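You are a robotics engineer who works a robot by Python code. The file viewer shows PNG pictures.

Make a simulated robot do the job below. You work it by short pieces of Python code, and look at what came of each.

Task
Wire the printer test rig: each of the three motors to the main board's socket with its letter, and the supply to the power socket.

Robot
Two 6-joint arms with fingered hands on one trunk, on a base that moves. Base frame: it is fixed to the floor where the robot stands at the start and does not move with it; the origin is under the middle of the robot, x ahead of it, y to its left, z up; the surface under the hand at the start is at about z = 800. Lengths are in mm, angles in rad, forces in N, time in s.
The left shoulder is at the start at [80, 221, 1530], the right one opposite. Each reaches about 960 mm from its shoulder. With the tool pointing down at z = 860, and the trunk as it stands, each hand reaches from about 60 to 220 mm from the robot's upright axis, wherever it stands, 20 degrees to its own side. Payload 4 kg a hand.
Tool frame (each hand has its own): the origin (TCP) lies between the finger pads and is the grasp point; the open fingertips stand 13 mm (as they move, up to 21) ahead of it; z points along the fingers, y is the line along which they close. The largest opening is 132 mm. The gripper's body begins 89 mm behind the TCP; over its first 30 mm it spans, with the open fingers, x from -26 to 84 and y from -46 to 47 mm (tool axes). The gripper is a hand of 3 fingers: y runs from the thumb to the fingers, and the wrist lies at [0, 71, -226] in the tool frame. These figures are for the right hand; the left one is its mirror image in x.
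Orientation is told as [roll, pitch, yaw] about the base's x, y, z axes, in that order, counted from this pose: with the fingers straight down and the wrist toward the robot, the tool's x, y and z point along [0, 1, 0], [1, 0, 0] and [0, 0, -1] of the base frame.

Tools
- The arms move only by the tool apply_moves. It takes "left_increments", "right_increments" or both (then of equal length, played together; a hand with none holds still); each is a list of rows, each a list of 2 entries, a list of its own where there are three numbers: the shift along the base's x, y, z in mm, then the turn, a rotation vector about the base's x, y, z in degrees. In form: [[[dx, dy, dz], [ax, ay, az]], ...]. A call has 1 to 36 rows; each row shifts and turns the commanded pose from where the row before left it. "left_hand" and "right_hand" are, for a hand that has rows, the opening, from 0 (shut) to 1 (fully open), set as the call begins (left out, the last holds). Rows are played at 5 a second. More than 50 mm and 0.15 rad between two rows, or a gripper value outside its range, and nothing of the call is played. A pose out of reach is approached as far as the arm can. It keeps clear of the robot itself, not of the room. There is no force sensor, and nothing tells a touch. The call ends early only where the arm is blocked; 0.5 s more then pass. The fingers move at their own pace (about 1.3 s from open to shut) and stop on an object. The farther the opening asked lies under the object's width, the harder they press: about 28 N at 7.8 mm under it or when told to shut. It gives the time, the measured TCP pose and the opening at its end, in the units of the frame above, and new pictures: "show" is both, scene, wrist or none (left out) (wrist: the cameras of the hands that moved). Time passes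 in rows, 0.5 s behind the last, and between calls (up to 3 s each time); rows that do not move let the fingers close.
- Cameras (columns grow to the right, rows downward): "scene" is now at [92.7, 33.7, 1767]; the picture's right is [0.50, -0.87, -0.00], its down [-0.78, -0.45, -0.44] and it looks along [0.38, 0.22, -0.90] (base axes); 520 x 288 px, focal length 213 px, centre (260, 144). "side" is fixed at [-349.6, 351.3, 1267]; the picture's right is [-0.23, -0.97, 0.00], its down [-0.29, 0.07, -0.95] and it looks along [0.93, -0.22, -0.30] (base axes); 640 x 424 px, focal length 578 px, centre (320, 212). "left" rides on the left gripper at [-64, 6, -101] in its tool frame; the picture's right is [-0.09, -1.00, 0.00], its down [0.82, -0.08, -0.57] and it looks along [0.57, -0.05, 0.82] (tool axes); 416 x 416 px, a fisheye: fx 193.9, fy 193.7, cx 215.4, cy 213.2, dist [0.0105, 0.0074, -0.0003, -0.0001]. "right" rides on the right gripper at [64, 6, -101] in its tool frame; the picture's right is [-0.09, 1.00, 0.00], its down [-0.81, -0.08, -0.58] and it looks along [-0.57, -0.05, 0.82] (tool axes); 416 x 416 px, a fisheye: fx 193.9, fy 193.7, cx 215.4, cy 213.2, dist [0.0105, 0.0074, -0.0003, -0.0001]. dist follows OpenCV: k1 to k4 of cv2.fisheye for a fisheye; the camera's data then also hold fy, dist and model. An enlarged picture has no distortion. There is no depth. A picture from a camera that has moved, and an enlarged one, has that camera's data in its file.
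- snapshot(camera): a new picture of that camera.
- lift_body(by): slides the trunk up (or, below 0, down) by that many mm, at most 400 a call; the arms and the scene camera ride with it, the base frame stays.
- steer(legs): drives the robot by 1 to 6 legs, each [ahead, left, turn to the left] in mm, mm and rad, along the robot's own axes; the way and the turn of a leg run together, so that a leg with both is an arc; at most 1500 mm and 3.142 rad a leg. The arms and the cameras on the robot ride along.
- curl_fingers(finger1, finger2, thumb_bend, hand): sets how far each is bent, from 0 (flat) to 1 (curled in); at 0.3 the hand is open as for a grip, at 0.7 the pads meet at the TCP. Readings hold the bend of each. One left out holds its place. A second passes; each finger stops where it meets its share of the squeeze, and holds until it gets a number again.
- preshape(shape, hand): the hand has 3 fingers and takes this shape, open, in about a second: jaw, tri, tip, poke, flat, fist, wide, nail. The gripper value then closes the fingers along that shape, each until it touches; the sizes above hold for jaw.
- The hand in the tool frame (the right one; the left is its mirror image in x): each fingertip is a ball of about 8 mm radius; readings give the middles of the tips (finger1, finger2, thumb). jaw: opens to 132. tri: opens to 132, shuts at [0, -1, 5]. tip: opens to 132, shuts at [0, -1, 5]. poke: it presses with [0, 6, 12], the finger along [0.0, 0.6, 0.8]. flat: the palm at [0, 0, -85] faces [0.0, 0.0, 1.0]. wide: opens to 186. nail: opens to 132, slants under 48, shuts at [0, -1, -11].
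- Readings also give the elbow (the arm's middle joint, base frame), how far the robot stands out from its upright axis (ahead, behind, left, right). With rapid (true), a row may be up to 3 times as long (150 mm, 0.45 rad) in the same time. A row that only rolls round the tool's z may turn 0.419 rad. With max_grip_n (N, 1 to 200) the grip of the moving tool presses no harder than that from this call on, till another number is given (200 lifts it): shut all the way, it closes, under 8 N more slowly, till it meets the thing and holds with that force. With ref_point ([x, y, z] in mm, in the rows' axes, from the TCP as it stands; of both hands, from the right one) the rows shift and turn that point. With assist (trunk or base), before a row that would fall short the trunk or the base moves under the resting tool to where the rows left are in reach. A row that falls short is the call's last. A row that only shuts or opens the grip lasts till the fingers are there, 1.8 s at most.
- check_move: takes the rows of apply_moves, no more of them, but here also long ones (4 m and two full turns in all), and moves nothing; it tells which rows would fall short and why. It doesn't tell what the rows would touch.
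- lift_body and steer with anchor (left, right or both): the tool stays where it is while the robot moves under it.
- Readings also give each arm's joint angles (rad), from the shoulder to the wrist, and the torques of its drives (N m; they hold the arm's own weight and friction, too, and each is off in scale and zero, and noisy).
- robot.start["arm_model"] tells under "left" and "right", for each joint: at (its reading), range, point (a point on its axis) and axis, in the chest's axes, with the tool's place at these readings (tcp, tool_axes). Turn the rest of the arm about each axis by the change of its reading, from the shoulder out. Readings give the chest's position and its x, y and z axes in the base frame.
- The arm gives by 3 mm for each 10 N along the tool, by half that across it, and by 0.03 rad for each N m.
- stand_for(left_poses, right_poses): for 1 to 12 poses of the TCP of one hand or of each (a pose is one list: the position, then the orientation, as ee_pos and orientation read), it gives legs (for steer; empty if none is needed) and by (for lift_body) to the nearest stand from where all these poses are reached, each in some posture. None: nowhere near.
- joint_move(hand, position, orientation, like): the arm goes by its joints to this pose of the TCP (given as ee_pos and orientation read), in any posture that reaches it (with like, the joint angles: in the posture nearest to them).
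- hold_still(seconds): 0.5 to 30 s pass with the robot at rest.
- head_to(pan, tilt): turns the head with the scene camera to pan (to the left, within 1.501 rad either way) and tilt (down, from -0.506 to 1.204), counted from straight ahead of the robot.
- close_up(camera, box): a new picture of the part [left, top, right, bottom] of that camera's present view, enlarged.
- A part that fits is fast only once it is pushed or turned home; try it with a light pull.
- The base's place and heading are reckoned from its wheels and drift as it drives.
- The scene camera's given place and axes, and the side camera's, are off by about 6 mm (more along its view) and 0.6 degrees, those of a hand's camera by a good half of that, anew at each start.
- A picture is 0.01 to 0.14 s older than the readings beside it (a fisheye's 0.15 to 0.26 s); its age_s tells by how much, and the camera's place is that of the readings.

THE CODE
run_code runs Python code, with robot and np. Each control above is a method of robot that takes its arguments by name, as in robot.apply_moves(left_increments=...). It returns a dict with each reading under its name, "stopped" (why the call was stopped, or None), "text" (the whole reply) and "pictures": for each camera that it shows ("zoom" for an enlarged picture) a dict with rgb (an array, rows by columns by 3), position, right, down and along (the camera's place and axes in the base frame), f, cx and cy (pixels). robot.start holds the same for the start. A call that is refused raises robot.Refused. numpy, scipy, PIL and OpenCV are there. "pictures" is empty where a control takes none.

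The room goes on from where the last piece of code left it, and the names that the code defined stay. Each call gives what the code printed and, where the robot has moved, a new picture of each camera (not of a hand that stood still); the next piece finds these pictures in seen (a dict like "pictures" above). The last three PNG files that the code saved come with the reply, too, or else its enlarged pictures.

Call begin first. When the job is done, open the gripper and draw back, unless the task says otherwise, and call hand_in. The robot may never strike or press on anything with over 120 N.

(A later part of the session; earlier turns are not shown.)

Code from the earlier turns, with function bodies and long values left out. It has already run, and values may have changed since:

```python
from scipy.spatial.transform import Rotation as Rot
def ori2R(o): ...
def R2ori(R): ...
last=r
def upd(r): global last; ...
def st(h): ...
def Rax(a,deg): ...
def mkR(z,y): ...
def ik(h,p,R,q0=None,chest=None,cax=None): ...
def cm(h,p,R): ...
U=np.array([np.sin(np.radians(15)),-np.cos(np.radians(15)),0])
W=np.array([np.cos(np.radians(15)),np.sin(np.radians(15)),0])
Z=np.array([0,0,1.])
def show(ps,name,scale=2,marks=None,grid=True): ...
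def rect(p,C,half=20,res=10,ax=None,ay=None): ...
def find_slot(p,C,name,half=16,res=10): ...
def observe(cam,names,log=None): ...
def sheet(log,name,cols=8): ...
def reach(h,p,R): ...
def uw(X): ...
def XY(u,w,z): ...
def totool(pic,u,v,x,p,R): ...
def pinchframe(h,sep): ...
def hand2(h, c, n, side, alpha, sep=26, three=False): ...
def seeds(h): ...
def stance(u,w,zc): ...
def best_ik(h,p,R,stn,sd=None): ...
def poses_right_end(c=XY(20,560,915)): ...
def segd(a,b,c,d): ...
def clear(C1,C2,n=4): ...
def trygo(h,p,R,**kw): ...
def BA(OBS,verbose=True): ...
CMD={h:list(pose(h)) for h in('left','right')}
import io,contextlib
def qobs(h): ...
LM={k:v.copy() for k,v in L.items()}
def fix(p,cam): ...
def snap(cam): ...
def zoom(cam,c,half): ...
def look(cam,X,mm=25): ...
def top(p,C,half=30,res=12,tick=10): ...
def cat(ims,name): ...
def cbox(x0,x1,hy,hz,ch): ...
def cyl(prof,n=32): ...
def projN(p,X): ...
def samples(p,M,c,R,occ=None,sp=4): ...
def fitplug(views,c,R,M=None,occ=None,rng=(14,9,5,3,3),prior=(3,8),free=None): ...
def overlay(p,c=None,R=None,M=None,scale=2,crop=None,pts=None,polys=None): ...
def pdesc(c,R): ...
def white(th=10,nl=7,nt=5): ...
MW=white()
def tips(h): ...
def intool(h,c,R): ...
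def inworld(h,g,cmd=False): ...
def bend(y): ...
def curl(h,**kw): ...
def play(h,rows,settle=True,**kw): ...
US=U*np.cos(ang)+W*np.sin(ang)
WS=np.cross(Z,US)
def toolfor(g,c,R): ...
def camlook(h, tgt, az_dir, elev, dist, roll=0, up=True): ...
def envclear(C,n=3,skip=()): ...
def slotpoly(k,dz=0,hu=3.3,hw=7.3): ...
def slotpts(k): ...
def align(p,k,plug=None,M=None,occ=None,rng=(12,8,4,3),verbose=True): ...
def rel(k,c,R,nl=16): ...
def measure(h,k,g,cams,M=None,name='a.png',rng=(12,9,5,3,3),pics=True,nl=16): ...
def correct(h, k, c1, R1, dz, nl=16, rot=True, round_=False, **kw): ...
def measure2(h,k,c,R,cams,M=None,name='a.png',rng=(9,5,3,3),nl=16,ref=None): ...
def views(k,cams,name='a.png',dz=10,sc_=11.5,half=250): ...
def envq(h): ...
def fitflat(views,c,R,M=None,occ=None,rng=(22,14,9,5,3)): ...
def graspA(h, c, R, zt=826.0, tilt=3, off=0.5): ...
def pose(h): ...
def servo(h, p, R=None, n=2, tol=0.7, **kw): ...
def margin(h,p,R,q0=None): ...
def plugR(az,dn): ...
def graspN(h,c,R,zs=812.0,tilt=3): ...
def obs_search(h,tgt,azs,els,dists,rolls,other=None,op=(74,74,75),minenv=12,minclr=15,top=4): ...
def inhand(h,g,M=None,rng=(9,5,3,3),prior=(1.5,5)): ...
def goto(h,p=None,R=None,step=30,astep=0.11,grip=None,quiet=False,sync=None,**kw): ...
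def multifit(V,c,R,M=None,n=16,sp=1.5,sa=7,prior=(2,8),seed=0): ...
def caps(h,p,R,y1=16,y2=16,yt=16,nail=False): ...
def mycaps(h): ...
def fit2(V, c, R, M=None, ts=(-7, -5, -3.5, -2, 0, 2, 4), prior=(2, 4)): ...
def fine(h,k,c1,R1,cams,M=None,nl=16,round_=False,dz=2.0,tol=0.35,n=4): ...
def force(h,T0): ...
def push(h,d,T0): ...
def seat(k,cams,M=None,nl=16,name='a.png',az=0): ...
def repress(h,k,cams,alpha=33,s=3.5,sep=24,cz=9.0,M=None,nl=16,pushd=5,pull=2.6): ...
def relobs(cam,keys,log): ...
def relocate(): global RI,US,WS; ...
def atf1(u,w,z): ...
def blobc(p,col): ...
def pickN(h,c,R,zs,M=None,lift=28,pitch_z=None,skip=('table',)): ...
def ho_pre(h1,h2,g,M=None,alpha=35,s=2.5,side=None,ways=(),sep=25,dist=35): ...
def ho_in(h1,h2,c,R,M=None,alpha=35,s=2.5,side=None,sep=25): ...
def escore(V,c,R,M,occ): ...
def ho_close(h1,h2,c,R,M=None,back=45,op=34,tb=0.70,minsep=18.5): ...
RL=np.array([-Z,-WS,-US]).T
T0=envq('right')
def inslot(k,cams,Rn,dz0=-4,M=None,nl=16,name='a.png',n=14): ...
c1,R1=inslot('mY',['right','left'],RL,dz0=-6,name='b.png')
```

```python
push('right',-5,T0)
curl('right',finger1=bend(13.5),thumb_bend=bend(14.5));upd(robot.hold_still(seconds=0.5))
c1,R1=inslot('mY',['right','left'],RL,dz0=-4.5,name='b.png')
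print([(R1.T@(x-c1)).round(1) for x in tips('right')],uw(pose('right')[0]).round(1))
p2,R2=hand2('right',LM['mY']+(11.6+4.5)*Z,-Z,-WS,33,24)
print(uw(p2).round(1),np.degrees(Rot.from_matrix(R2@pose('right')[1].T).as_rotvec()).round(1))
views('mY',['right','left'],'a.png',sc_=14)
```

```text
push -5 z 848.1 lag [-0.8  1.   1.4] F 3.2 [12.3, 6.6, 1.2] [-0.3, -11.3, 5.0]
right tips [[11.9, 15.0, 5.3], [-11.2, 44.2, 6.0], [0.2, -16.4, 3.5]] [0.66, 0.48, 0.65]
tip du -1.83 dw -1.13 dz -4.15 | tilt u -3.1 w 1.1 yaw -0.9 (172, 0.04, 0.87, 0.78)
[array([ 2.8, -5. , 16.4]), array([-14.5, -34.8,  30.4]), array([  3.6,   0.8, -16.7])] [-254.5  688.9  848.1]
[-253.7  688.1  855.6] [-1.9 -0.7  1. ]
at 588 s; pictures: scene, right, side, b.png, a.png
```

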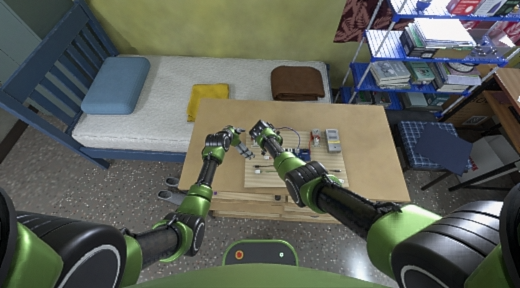

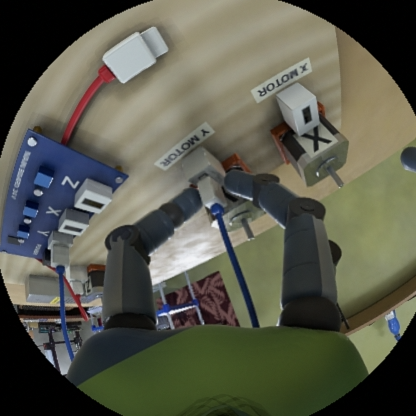

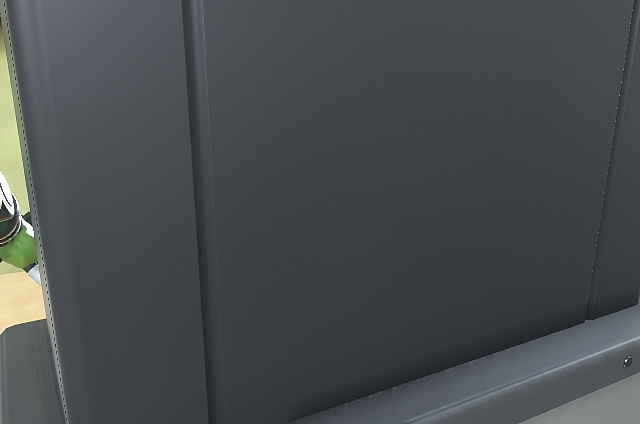

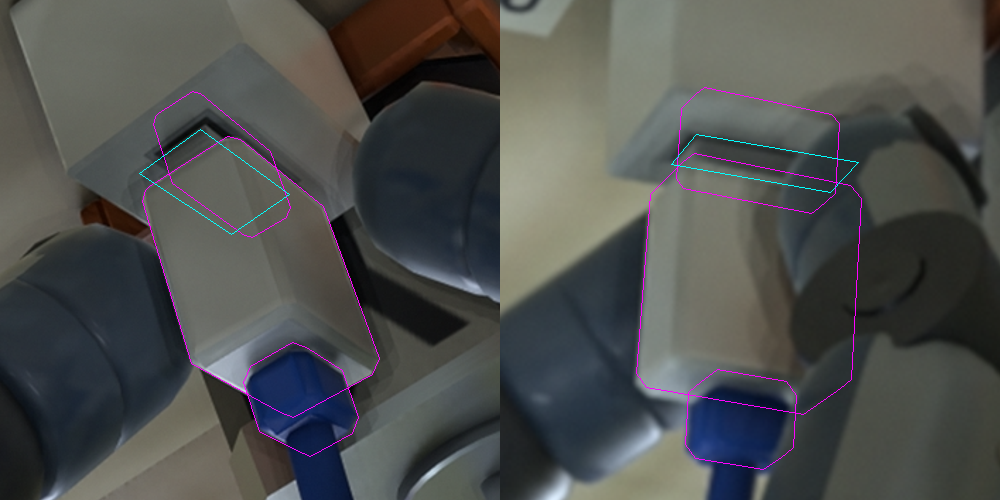

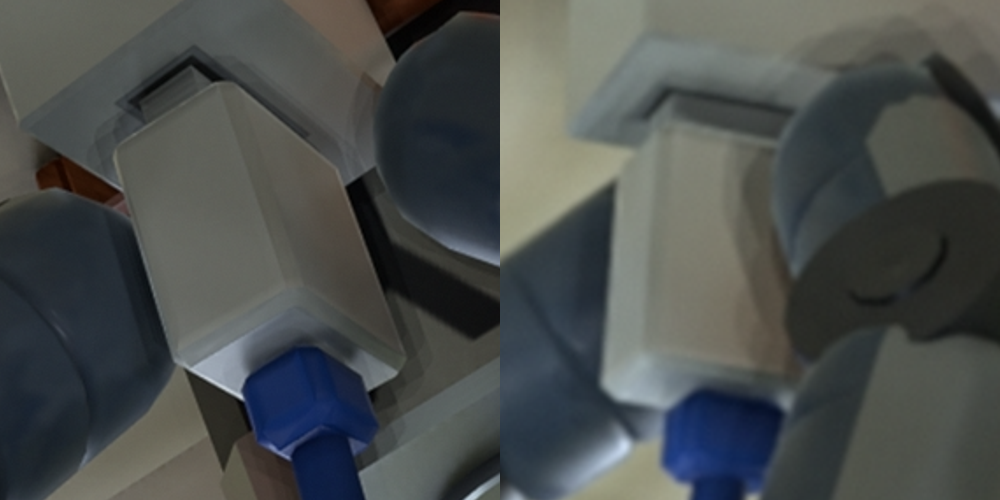

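```python
p2,R2=hand2('right',c1+4.0*Z,-Z,-WS,34,24)
servo('right',p2,R2,step=4)
curl('right',finger1=0.675,thumb_bend=0.665)
curl('right',finger1=0.76,thumb_bend=0.73);upd(robot.hold_still(seconds=0.5))
c1,R1=inslot('mY',['right','left'],RL,dz0=-4.5,name='b.png')
print([(R1.T@(x-c1)).round(1) for x in tips('right')],uw(pose('right')[0]).round(1))
```

```text
right servo at [-256.4  684.3  855.2] err [-1.8 -2.2 -0.1] q [-0.44  0.5   0.    0.71 -0.62 -1.37 -0.24]
right tips [[12.3, 12.5, 4.8], [-11.2, 44.2, 6.0], [0.2, -16.4, 3.5]] [0.67, 0.48, 0.65]
right tips [[12.3, 11.9, 4.0], [-11.2, 44.2, 6.0], [-0.4, -5.1, 3.4]] [0.68, 0.48, 0.71]
tip du 0.02 dw 0.31 dz -5.55 | tilt u -0.5 w -2.4 yaw -1.1 (59, 1.04, 0.53, 0.41)
[array([-4.2,  5.8, 14.4]), array([-23.4, -24.6,  31.2]), array([-5.9,  3.5, -6.9])] [-253.8  683.5  853.2]
at 594 s; pictures: scene, right, side, b.png
```

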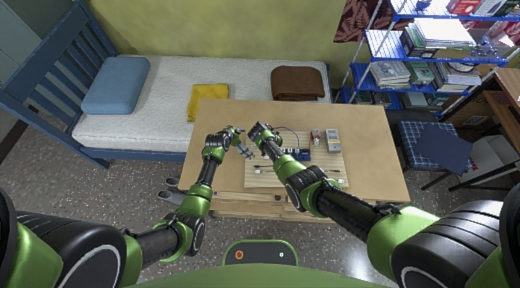

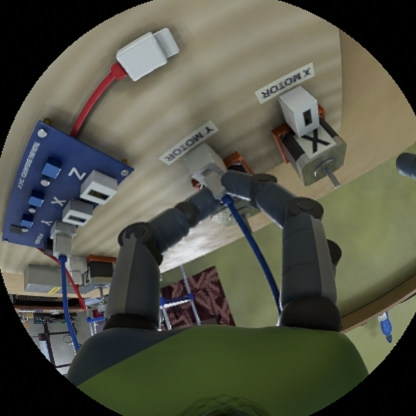

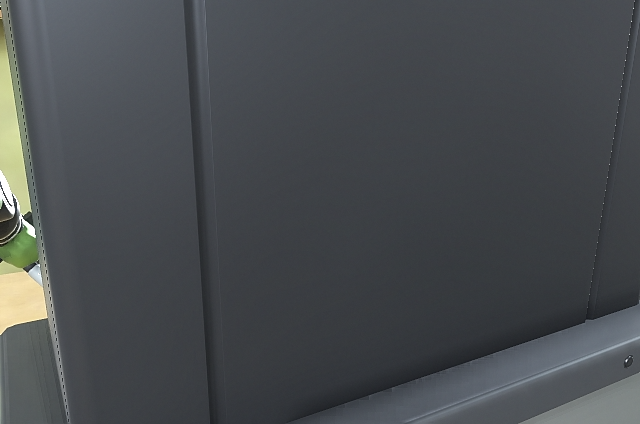

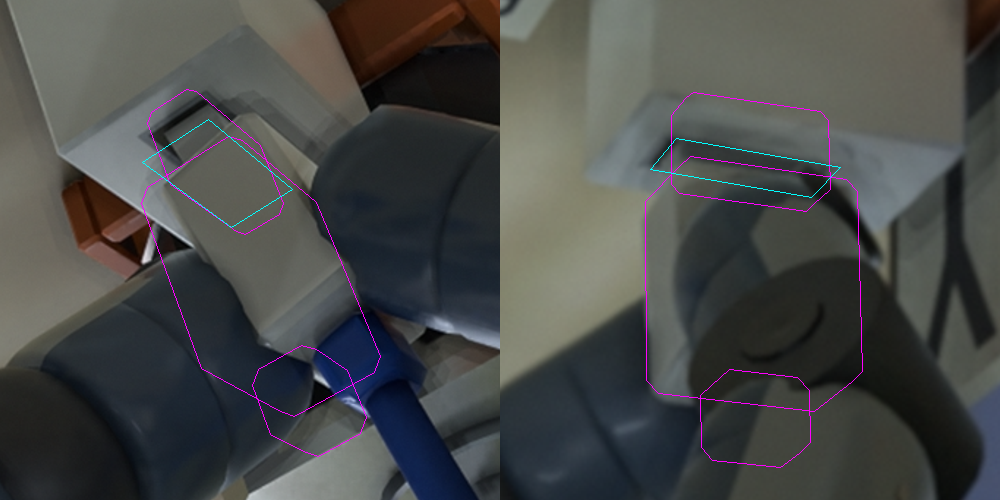

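```python
def inslot(k,cams,Rn,dz0=-4,M=None,nl=16,name='a.png',n=8,tilts=((0,0),)):
    M=M or MW
    V=[look(cam,LM[k]+10*Z,24) for cam in cams];best=None
    for tu,tw in tilts:
        R0=Rax(WS,-tu)@Rax(US,tw)@Rn
        c0=LM[k]+SOFF-(nl+dz0)*R0[:,0]
        c1,R1,qf=multifit(V,c0,R0,[M[0],M[2]],n=n,sp=0.7,sa=3,prior=(1.5,6))
        if best is None or qf[-1]>best[2][-1]: best=(c1,R1,qf)
    c1,R1,qf=best;print(rel(k,c1,R1,nl),qf)
    cat([overlay(v,c1,R1,M,scale=12/(v['f']/np.linalg.norm(c1-v['position'])),polys=[slotpoly(k) if k not in('sup','bP') else slotpts(k)[0]],crop=(c1+3*R1[:,0],250)) for v in V],name)
    return c1,R1
SOFF=-1.2*U-0.8*W
print((Rax(WS,-10)@RL)[:,0]@US)
c1,R1=inslot('mY',['right','left'],RL,dz0=-4.0,tilts=((10,0),(15,0),(20,0)))
print([(R1.T@(x-c1)).round(1) for x in tips('right')],uw(pose('right')[0]-CMD['right'][0]).round(1))
```

```text
0.17364817766693036
tip du -0.26 dw -0.46 dz -4.74 | tilt u 12.5 w -0.4 yaw -3.5 (105, 0.91, 0.65, 0.64)
[array([-6.3,  4.6,  9.2]), array([-27.6, -26. ,  22.8]), array([ -3. ,   1.4, -11.8])] [ 1.3 -1.9 -0.7]
at 594 s; pictures: a.png
```

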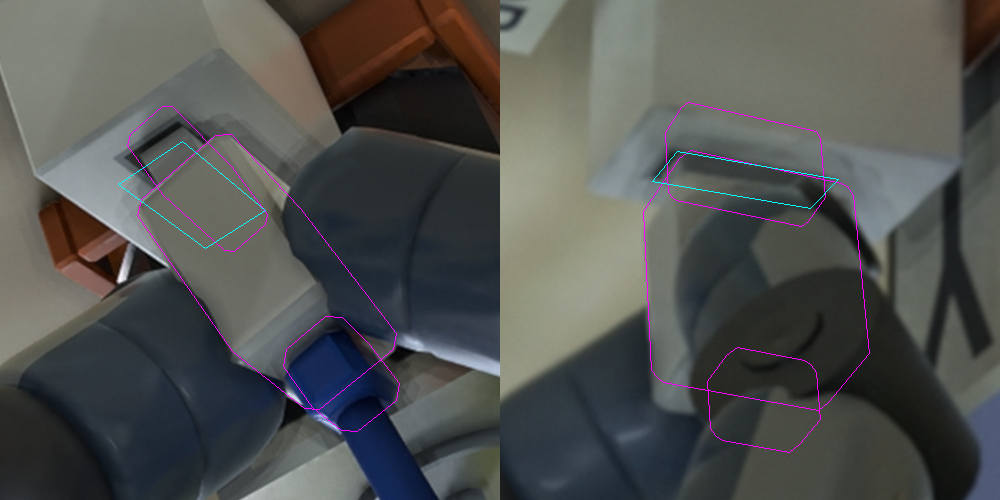

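```python
goto('right',CMD['right'][0]+4.0*U+0.8*W,step=1.5,quiet=True,sync=False)
c1,R1=inslot('mY',['right','left'],RL,dz0=-3.5,tilts=((0,0),(6,0)),name='b.png')
print([(R1.T@(x-c1)).round(1) for x in tips('right')],uw(pose('right')[0]-CMD['right'][0]).round(1),last['right_fingertips'])
views('mY',['right','left'],'a.png',sc_=14)
```

```text
tip du -0.84 dw -0.49 dz -5.10 | tilt u 8.6 w -2.7 yaw -0.0 (100, 0.37, 0.78, 0.63)
[array([-4.2,  2.8, 10.6]), array([-26.7, -26.6,  21.8]), array([ -4.8,   2.6, -12. ])] [-1.  -1.9 -1.3] [[12.8, 13.9, 5.1], [-11.2, 44.2, 6.0], [-0.4, -4.2, 1.9]]
at 596 s; pictures: scene, side, b.png, a.png
```

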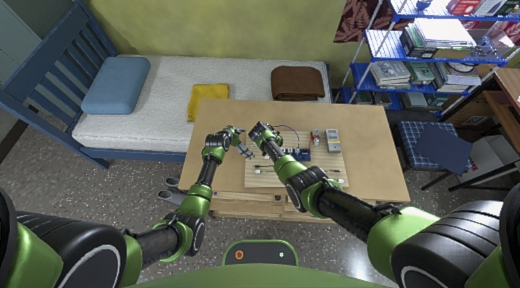

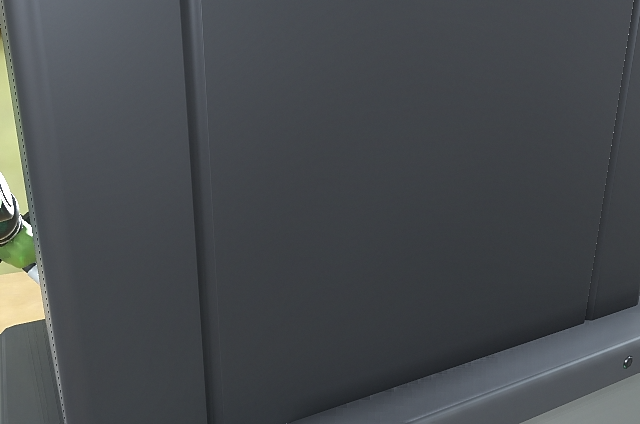

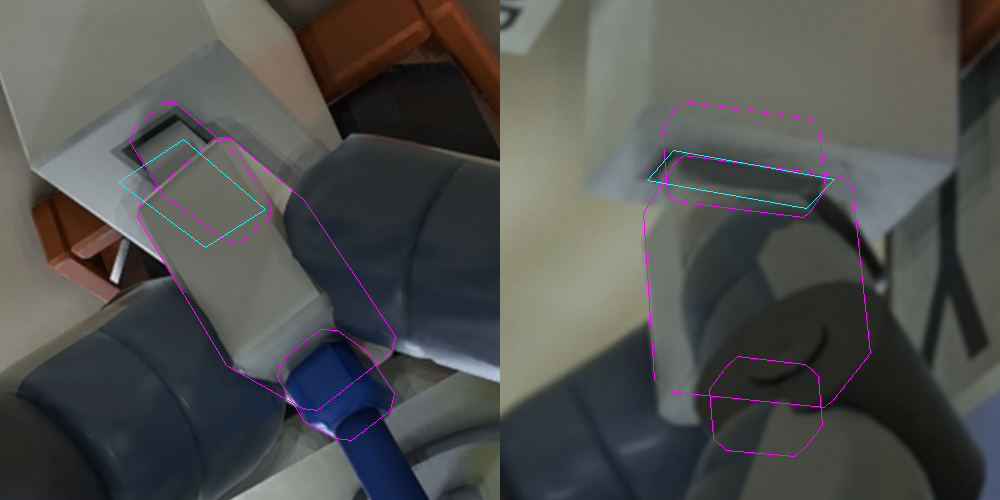

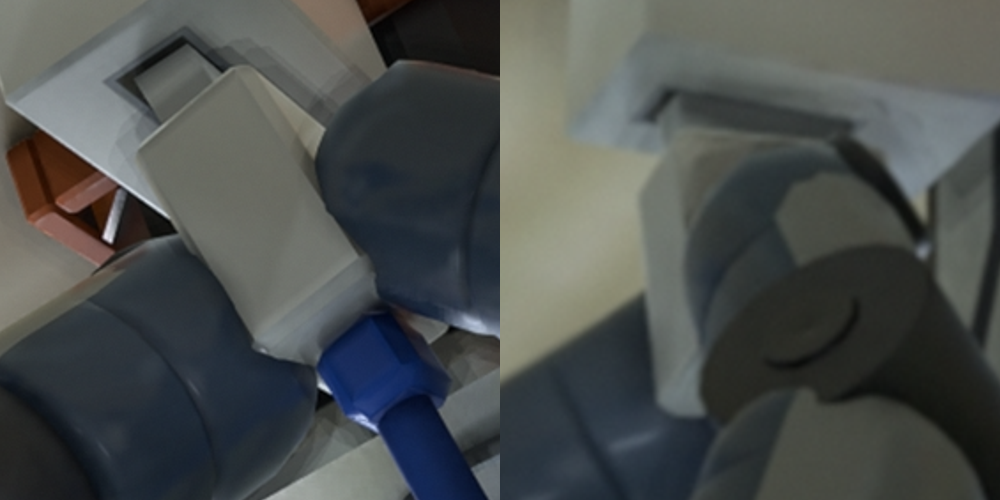

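```python
goto('right',CMD['right'][0]+3.0*U-0.5*W,step=1.5,quiet=True,sync=False)
c1,R1=inslot('mY',['right','left'],RL,dz0=-3.5,tilts=((0,0),(5,-3)),name='b.png')
print([(R1.T@(x-c1)).round(1) for x in tips('right')],uw(pose('right')[0]-CMD['right'][0]).round(1),last['right_fingertips'])
views('mY',['right','left'],'a.png',sc_=14)
```

```text
tip du -1.59 dw 0.66 dz -2.16 | tilt u 7.7 w 2.5 yaw -1.4 (103, 0.69, 0.64, 0.56)
[array([-3.7, -0.3,  9.6]), array([-22.1, -29.6,  21.7]), array([ -4. ,  -0.7, -11.2])] [-2.8 -0.   0.1] [[11.4, 15.4, 4.8], [-11.2, 44.2, 6.0], [-0.1, -1.7, 2.0]]
at 597 s; pictures: scene, side, b.png, a.png
```

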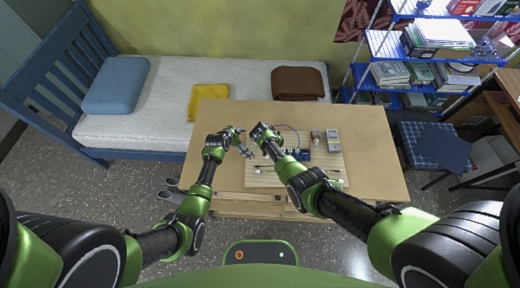

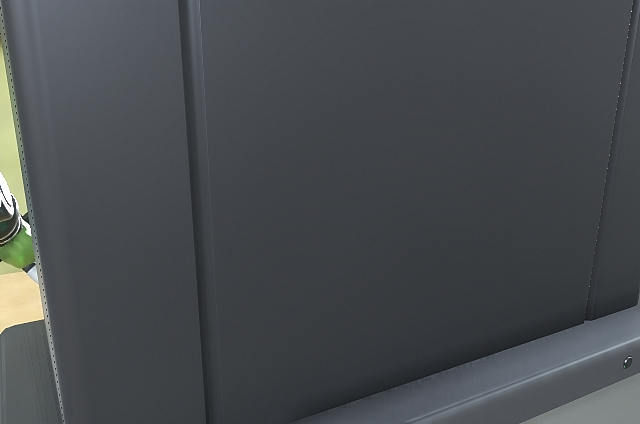

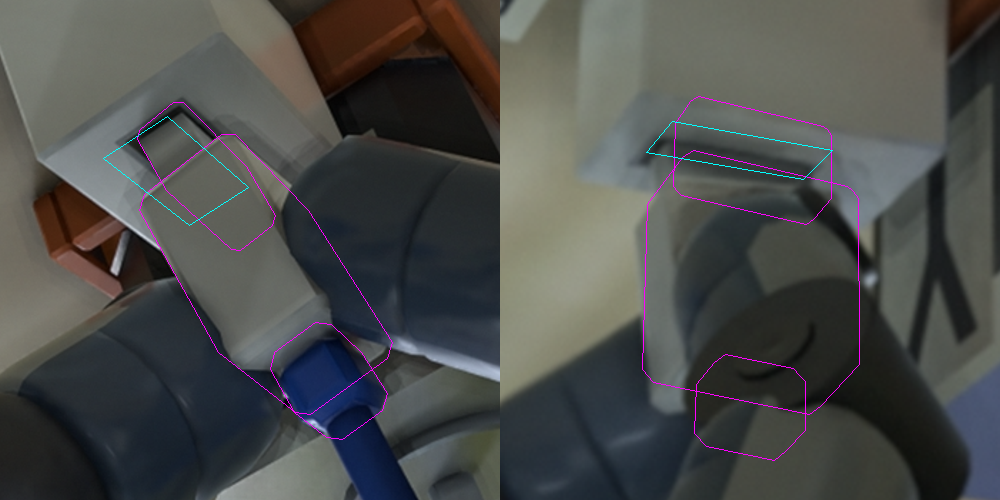

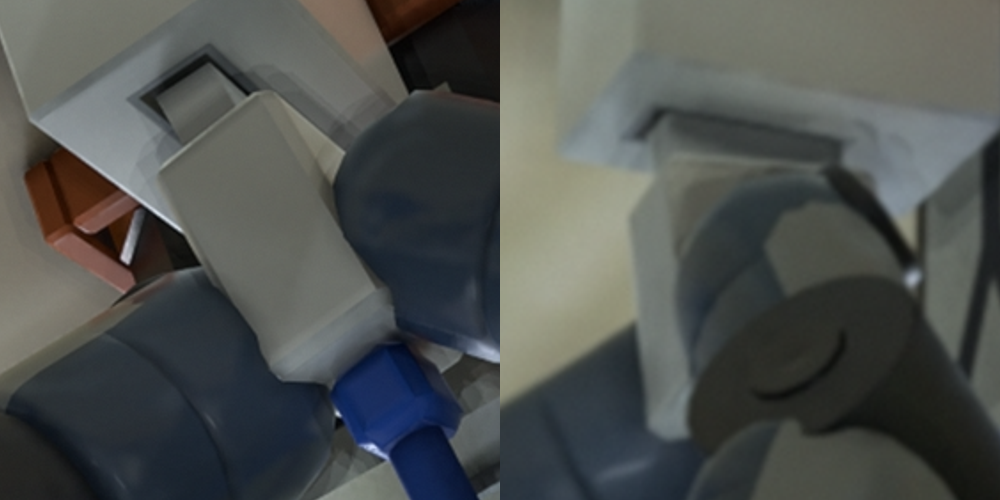

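```python
g=intool('right',c1,R1)
goto('right',CMD['right'][0]-2.5*U,step=1.5,quiet=True,sync=False)
goto('right',CMD['right'][0]+8*Z,step=2,quiet=True,sync=False)
def remeasure(h,k,g,cams,M=None,nl=16,name='a.png',n=12):
    M=M or MW;c,R=inworld(h,g);occ=mycaps('left')+mycaps('right')
    V=[align(look(cam,(c+LM[k])/2,24),k,(c,R),M,occ=occ) for cam in cams]
    c1,R1,qf=multifit(V,c,R,M,n=n,sp=1.0,sa=4);print(k,rel(k,c1,R1,nl),qf,'in tool',intool(h,c1,R1)[0].round(1))
    cat([overlay(v,c1,R1,M,scale=11.5/(v['f']/np.linalg.norm(c1-v['position'])),polys=[slotpoly(k) if k not in('sup','bP') else slotpts(k)[0]],crop=(c1+5*R1[:,0],250)) for v in V],name)
    print('  tips',[(R1.T@(x-c1)).round(1) for x in tips(h)],last[h+'_fingertips'])
    return c1,R1
c1,R1=remeasure('right','mY',g,['right','left'])
```

```text
align right 38 shift [ 1.7  -0.63 -0.07] bias 1.53 med 0.21
   align left 52 shift [-0.5   0.88 -0.36] bias 0.05 med 0.46
mY tip du 0.25 dw 3.78 dz 4.77 | tilt u 8.7 w 1.2 yaw -3.6 (86, 0.7, 0.64, 0.46) in tool [ 5.5  5.3 10.1]
  tips [array([-5.8,  3.9, 10.5]), array([-25.4, -24.8,  23.4]), array([ -6.6,   3.6, -10.6])] [[11.6, 15.0, 4.9], [-11.2, 44.2, 6.0], [0.2, -2.3, 1.0]]
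at 600 s; pictures: scene, right, side, a.png
```

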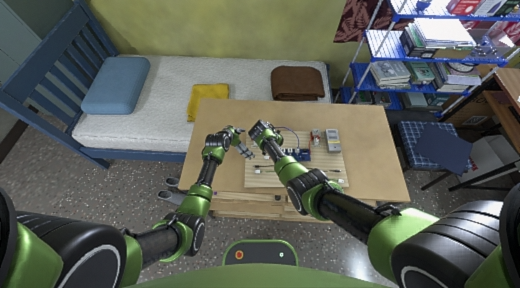

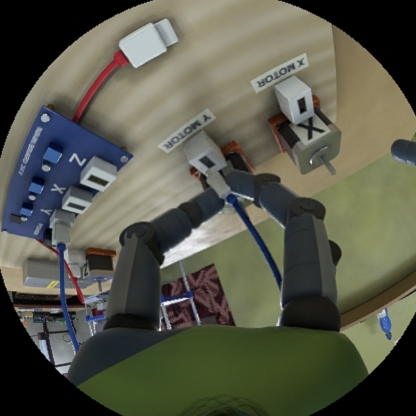

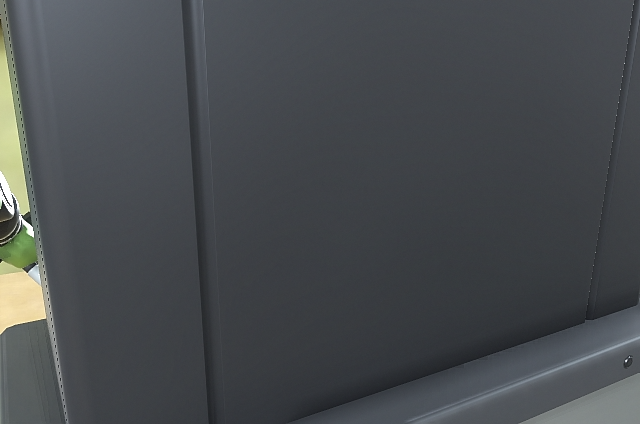

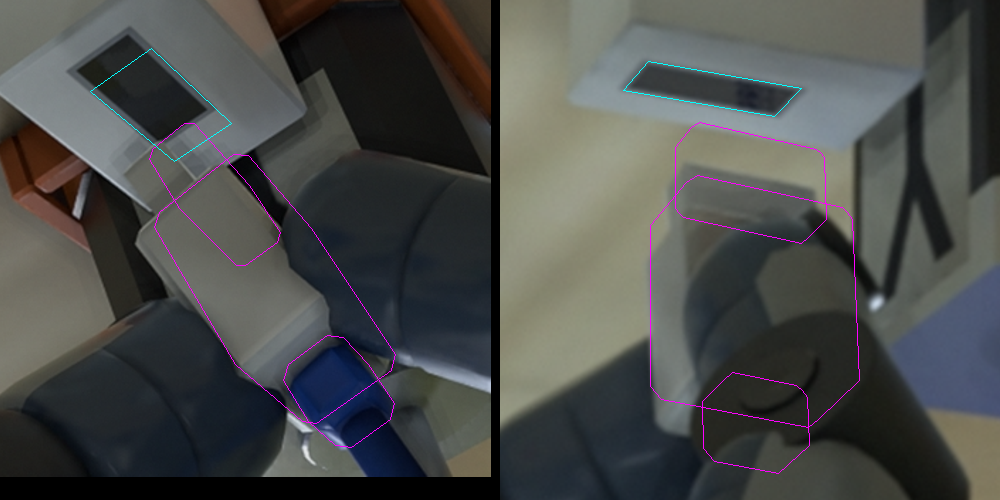

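```python
def align2(p,k,plug,M,occ):
    with contextlib.redirect_stdout(io.StringIO()):
        p1=align(p,k,plug,M,occ=occ,rng=(34,26,18))
    return align(p1,k,plug,M,occ=occ)
def remeasure(h,k,g,cams,M=None,nl=16,name='a.png',n=8,tilts=((0,0),),dzs=(0,)):
    M=M or MW;c,R=inworld(h,g);occ=mycaps('left')+mycaps('right')
    V=[align2(look(cam,(c+LM[k])/2,24),k,(c,R),M,occ) for cam in cams];best=None
    for tu,tw in tilts:
      for dz in dzs:
        R0=Rax(WS,-tu)@Rax(US,tw)@R;c0=c-4*R[:,0]+4*R0[:,0]+dz*Z
        r=multifit(V,c0,R0,M,n=n,sp=1.0,sa=4)
        if best is None or r[2][-1]>best[2][-1]: best=r
    c1,R1,qf=best;print(k,rel(k,c1,R1,nl),qf,'in tool',intool(h,c1,R1)[0].round(1))
    cat([overlay(v,c1,R1,M,scale=11.5/(v['f']/np.linalg.norm(c1-v['position'])),polys=[slotpoly(k) if k not in('sup','bP') else slotpts(k)[0]],crop=(c1+5*R1[:,0],250)) for v in V],name)
    print('  tips',[(R1.T@(x-c1)).round(1) for x in tips(h)],last[h+'_fingertips'])
    return c1,R1
g=intool('right',c1,R1)
c1,R1=remeasure('right','mY',g,['right','left'],tilts=((6,0),(12,0),(10,-5)),dzs=(1,3),n=6)
```

```text
align right 41 shift [ 0. -0. -0.] bias 1.06 med 0.16
   align left 52 shift [-0. -0. -0.] bias -0.0 med 0.5
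mY tip du 2.85 dw 4.06 dz 8.14 | tilt u 17.3 w 1.3 yaw -6.4 (105, 0.56, 0.68, 0.68) in tool [3.9 6.  7.9]
  tips [array([-4.8,  4.7, 10.2]), array([-25.8, -23.7,  21.6]), array([ -2.3,   3.3, -10.7])] [[11.6, 15.0, 4.9], [-11.2, 44.2, 6.0], [0.2, -2.3, 1.0]]
at 600 s; pictures: a.png
```

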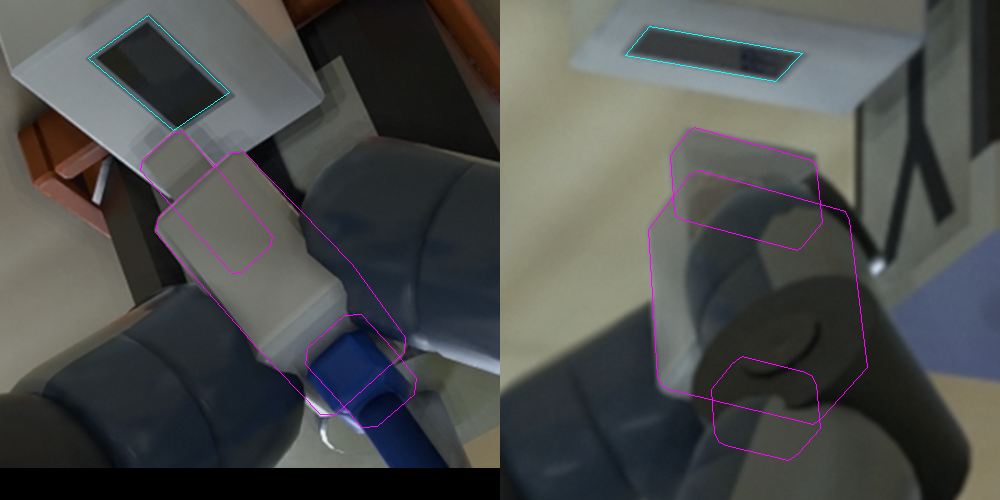

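```python
g=intool('right',c1,R1);t=last['right_fingertips']
pf,Rf=toolfor(g,LM['mY']+9*Z,RL)
C=caps('right',pf,Rf,t[0][1],t[1][1],-t[2][1])
print(envclear(C,4),clear(C,mycaps('left'),2),margin('right',pf,Rf)[0])
correct('right','mY',c1,R1,8,astep=0.05)
c1,R1=remeasure('right','mY',g,['right','left'],tilts=((0,0),(4,0)),n=8)
```

```text
[(0.7, 't2', 'mYso'), (3.7, 't0', 'socks'), (5.2, 't1', 'socks'), (5.3, 'f12', 'mYso')] [(67.0, 'cam', 'f22'), (74.3, 'cam', 'f21')] 0.81
   align right 36 shift [-0. -0. -0.] bias 1.33 med 0.16
   align left 52 shift [-0.01  0.01 -0.  ] bias -0.01 med 0.49
mY tip du -0.01 dw -0.14 dz 8.29 | tilt u -0.4 w -0.4 yaw -0.7 (131, 0.52, 0.76, 0.69) in tool [3.9 7.3 7.5]
  tips [array([-3.6,  5.1,  9.3]), array([-24.9, -22.9,  21.2]), array([ -2.2,   3. , -10.1])] [[11.6, 15.0, 4.9], [-11.2, 44.2, 6.0], [0.4, -0.5, 1.0]]
at 603 s; pictures: scene, right, side, a.png
```

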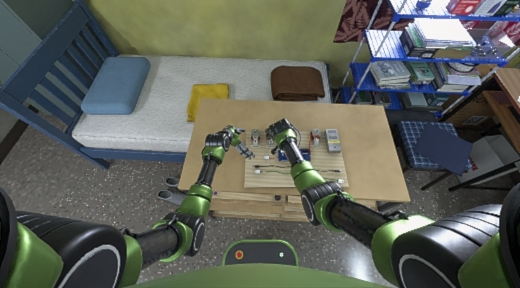

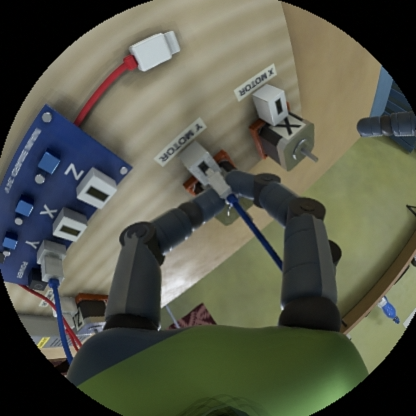

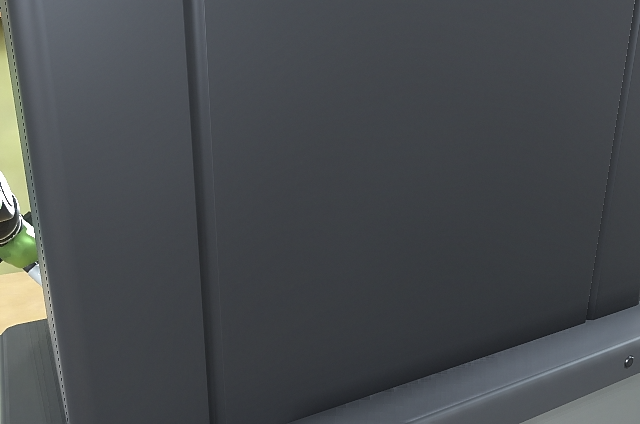

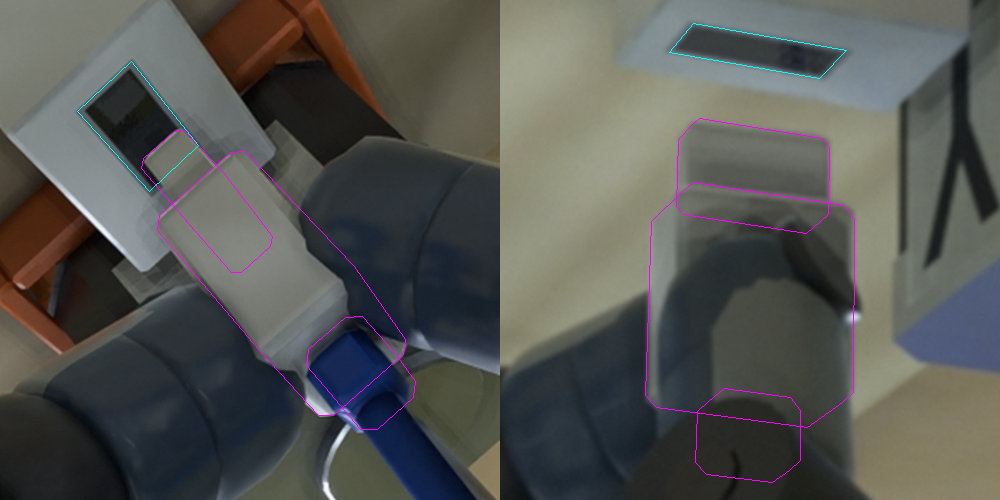

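```python
c1,R1=fine('right','mY',c1,R1,['right','left'],tol=0.5)
T0=envq('right');g=intool('right',c1,R1)
push('right',4,T0);push('right',3,T0);views('mY',['right','left'],'b.png',sc_=14)
push('right',3,T0);views('mY',['right','left'],'c.png',sc_=14)
```

```text
tip du 1.00 dw 0.15 dz 1.58 | tilt u -0.1 w -0.0 yaw -0.3
tip du -0.38 dw 0.17 dz 1.37 | tilt u -0.4 w 0.1 yaw 0.6
right at uw [-245.1  683.1  852.7] err [ 2.4 -0.1  2.4] [ 0.1 -0.3 -0. ] q [-0.29  0.37  0.    0.95 -0.34 -1.22 -0.59]
  push 4 z 852.7 lag [ 2.4 -0.1  2.4] F 0.8 [11.6, 15.0, 4.9] [0.4, -0.5, 1.0]
right at uw [-247.3  683.4  851.2] err [0.3 0.2 3.9] [ 0.3 -0.3 -0. ] q [-0.28  0.37  0.    0.94 -0.34 -1.21 -0.58]
  push 3 z 851.2 lag [0.3 0.2 3.9] F 3.2 [11.7, 16.1, 4.8] [0.4, -0.5, 1.0]
right at uw [-244.4  683.4  849.9] err [3.2 0.3 5.7] [ 0.3 -0.4 -0.1] q [-0.28  0.37  0.    0.93 -0.34 -1.21 -0.58]
  push 3 z 849.9 lag [3.2 0.3 5.7] F 5.6 [11.7, 16.1, 4.8] [0.3, -1.9, -1.3]
at 609 s; pictures: scene, right, side, a.png, b.png, c.png
```

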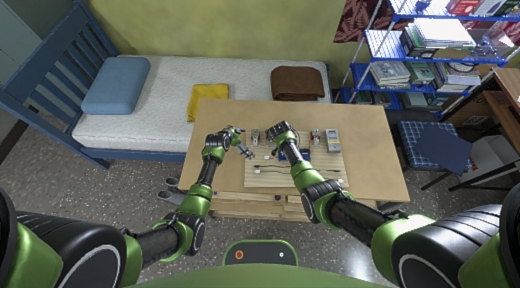

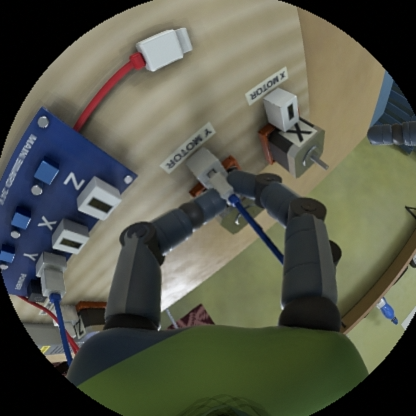

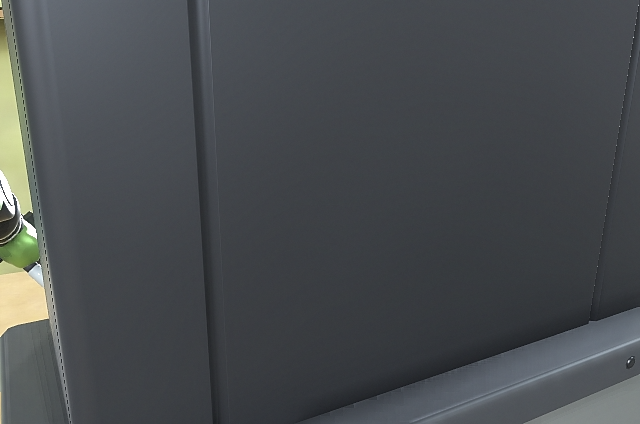

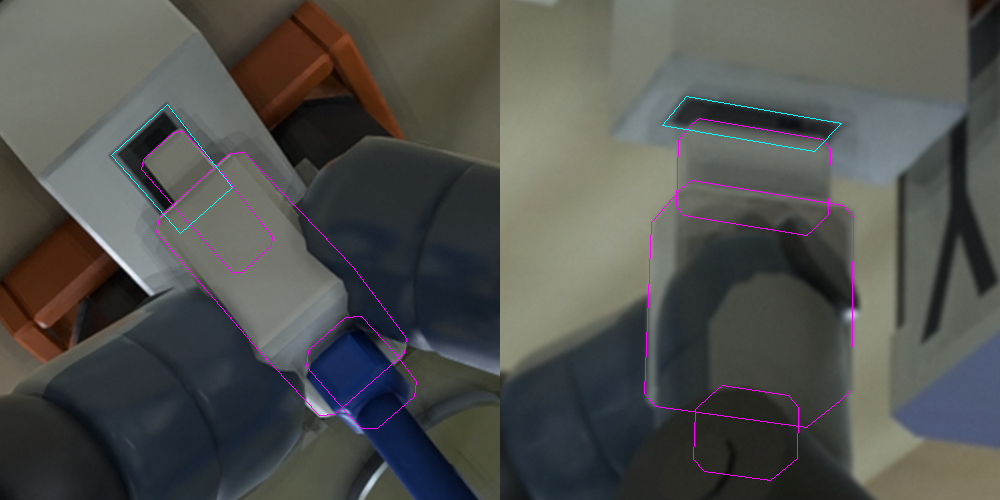

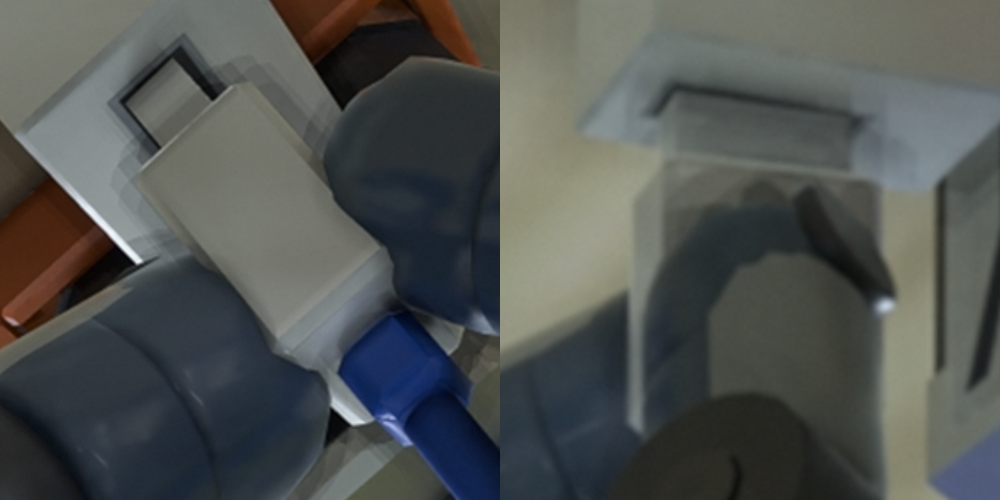

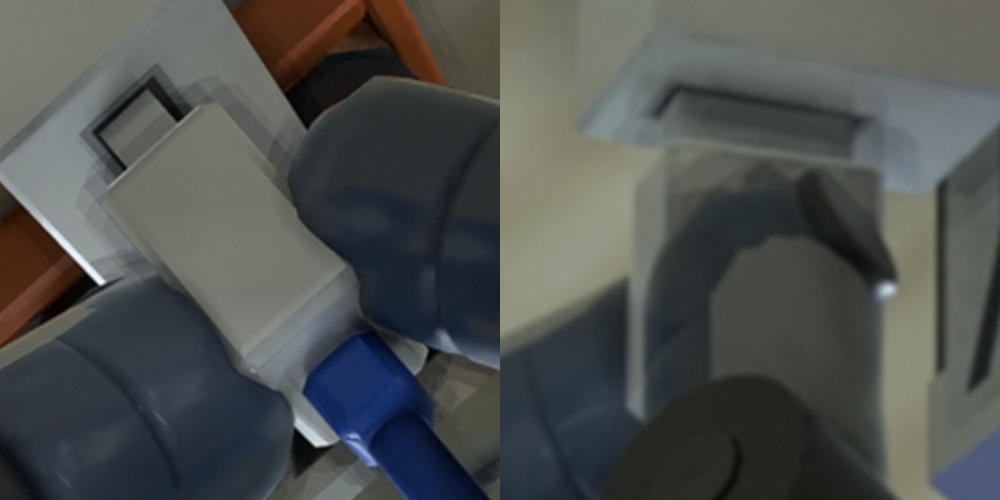

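```python
push('right',4,T0);views('mY',['right','left'],'b.png',sc_=14)
push('right',3,T0);views('mY',['right','left'],'c.png',sc_=14)
```

```text
right at uw [-245.1  684.   845.1] err [2.5 0.9 4.8] [ 0.3 -0.4 -0.1] q [-0.28  0.38  0.    0.91 -0.34 -1.19 -0.58]
  push 4 z 845.1 lag [2.5 0.9 4.8] F 5.7 [12.1, 17.5, 4.9] [-0.6, 0.5, -0.7]
right at uw [-246.3  684.   843.4] err [1.3 0.8 6.1] [ 0.4 -0.6 -0.1] q [-0.28  0.38  0.    0.9  -0.34 -1.18 -0.57]
  push 3 z 843.4 lag [1.3 0.8 6.1] F 8.0 [12.1, 17.5, 4.9] [-0.6, 0.5, -0.7]
at 612 s; pictures: scene, right, side, b.png, c.png
```

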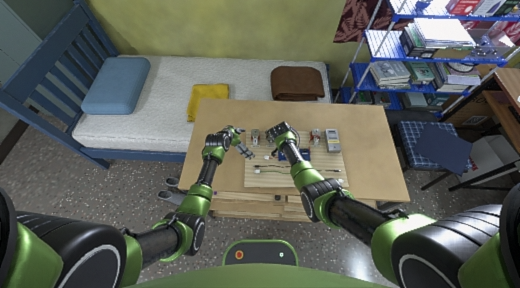

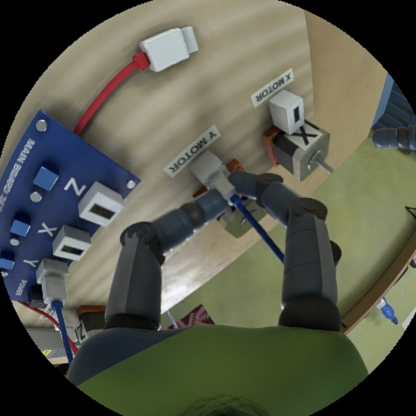

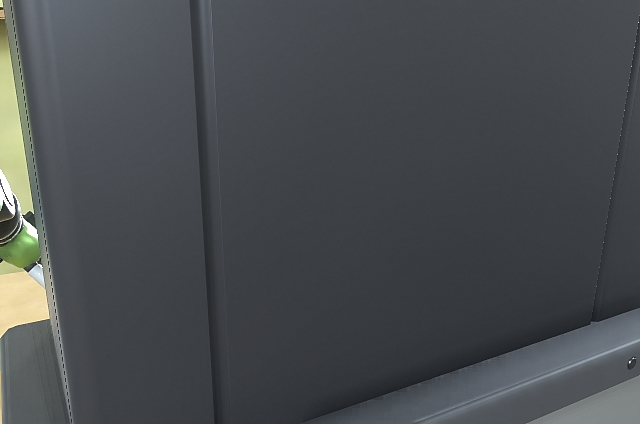

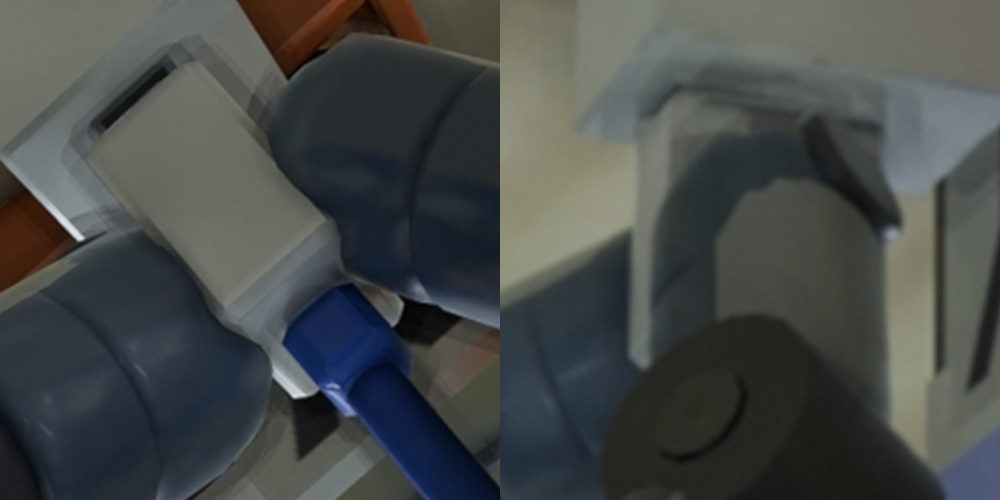

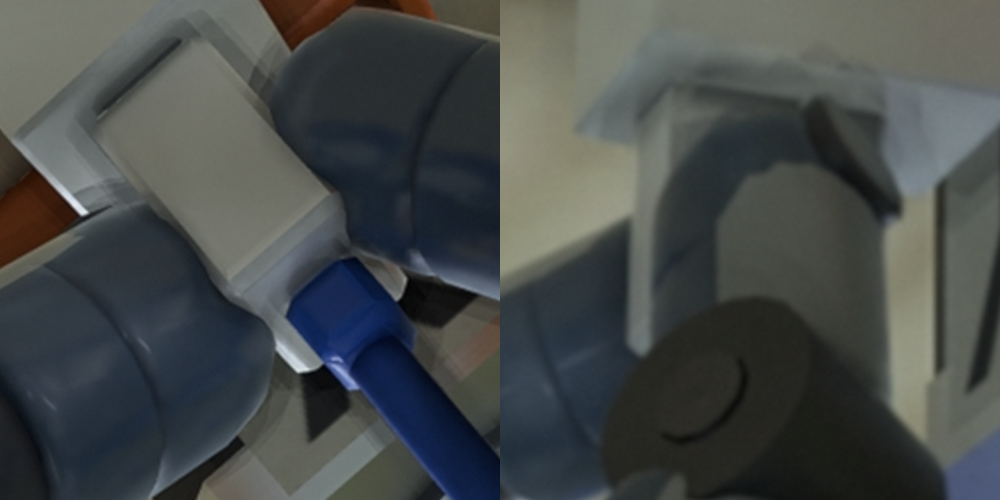

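```python
push('right',3,T0);views('mY',['right','left'],'a.png',sc_=14)
push('right',-7,T0);views('mY',['right','left'],'b.png',sc_=14)
push('right',-4,T0);views('mY',['right','left'],'c.png',sc_=14)
```

```text
right at uw [-248.6  685.   846. ] err [-1.   1.9 11.7] [ 0.6 -0.8  0. ] q [-0.29  0.39  0.    0.89 -0.34 -1.18 -0.57]
  push 3 z 846.0 lag [-1.   1.9 11.7] F 19.2 [12.5, 12.8, 5.2] [-0.1, -5.3, 2.8]
right at uw [-250.3  685.7  847. ] err [-2.7  2.6  5.7] [ 0.5 -0.7 -0. ] q [-0.29  0.38  0.    0.91 -0.34 -1.19 -0.57]
  push -7 z 847.0 lag [-2.7  2.6  5.7] F 13.2 [12.3, 9.9, 3.4] [0.1, -8.8, 1.2]
right at uw [-250.7  685.2  848.8] err [-3.1  2.   3.6] [ 0.4 -0.5  0. ] q [-0.29  0.38  0.    0.92 -0.34 -1.2  -0.58]
  push -4 z 848.8 lag [-3.1  2.   3.6] F 8.4 [11.7, 9.3, 4.1] [-0.4, -8.2, 3.0]
at 617 s; pictures: scene, right, side, a.png, b.png, c.png
```

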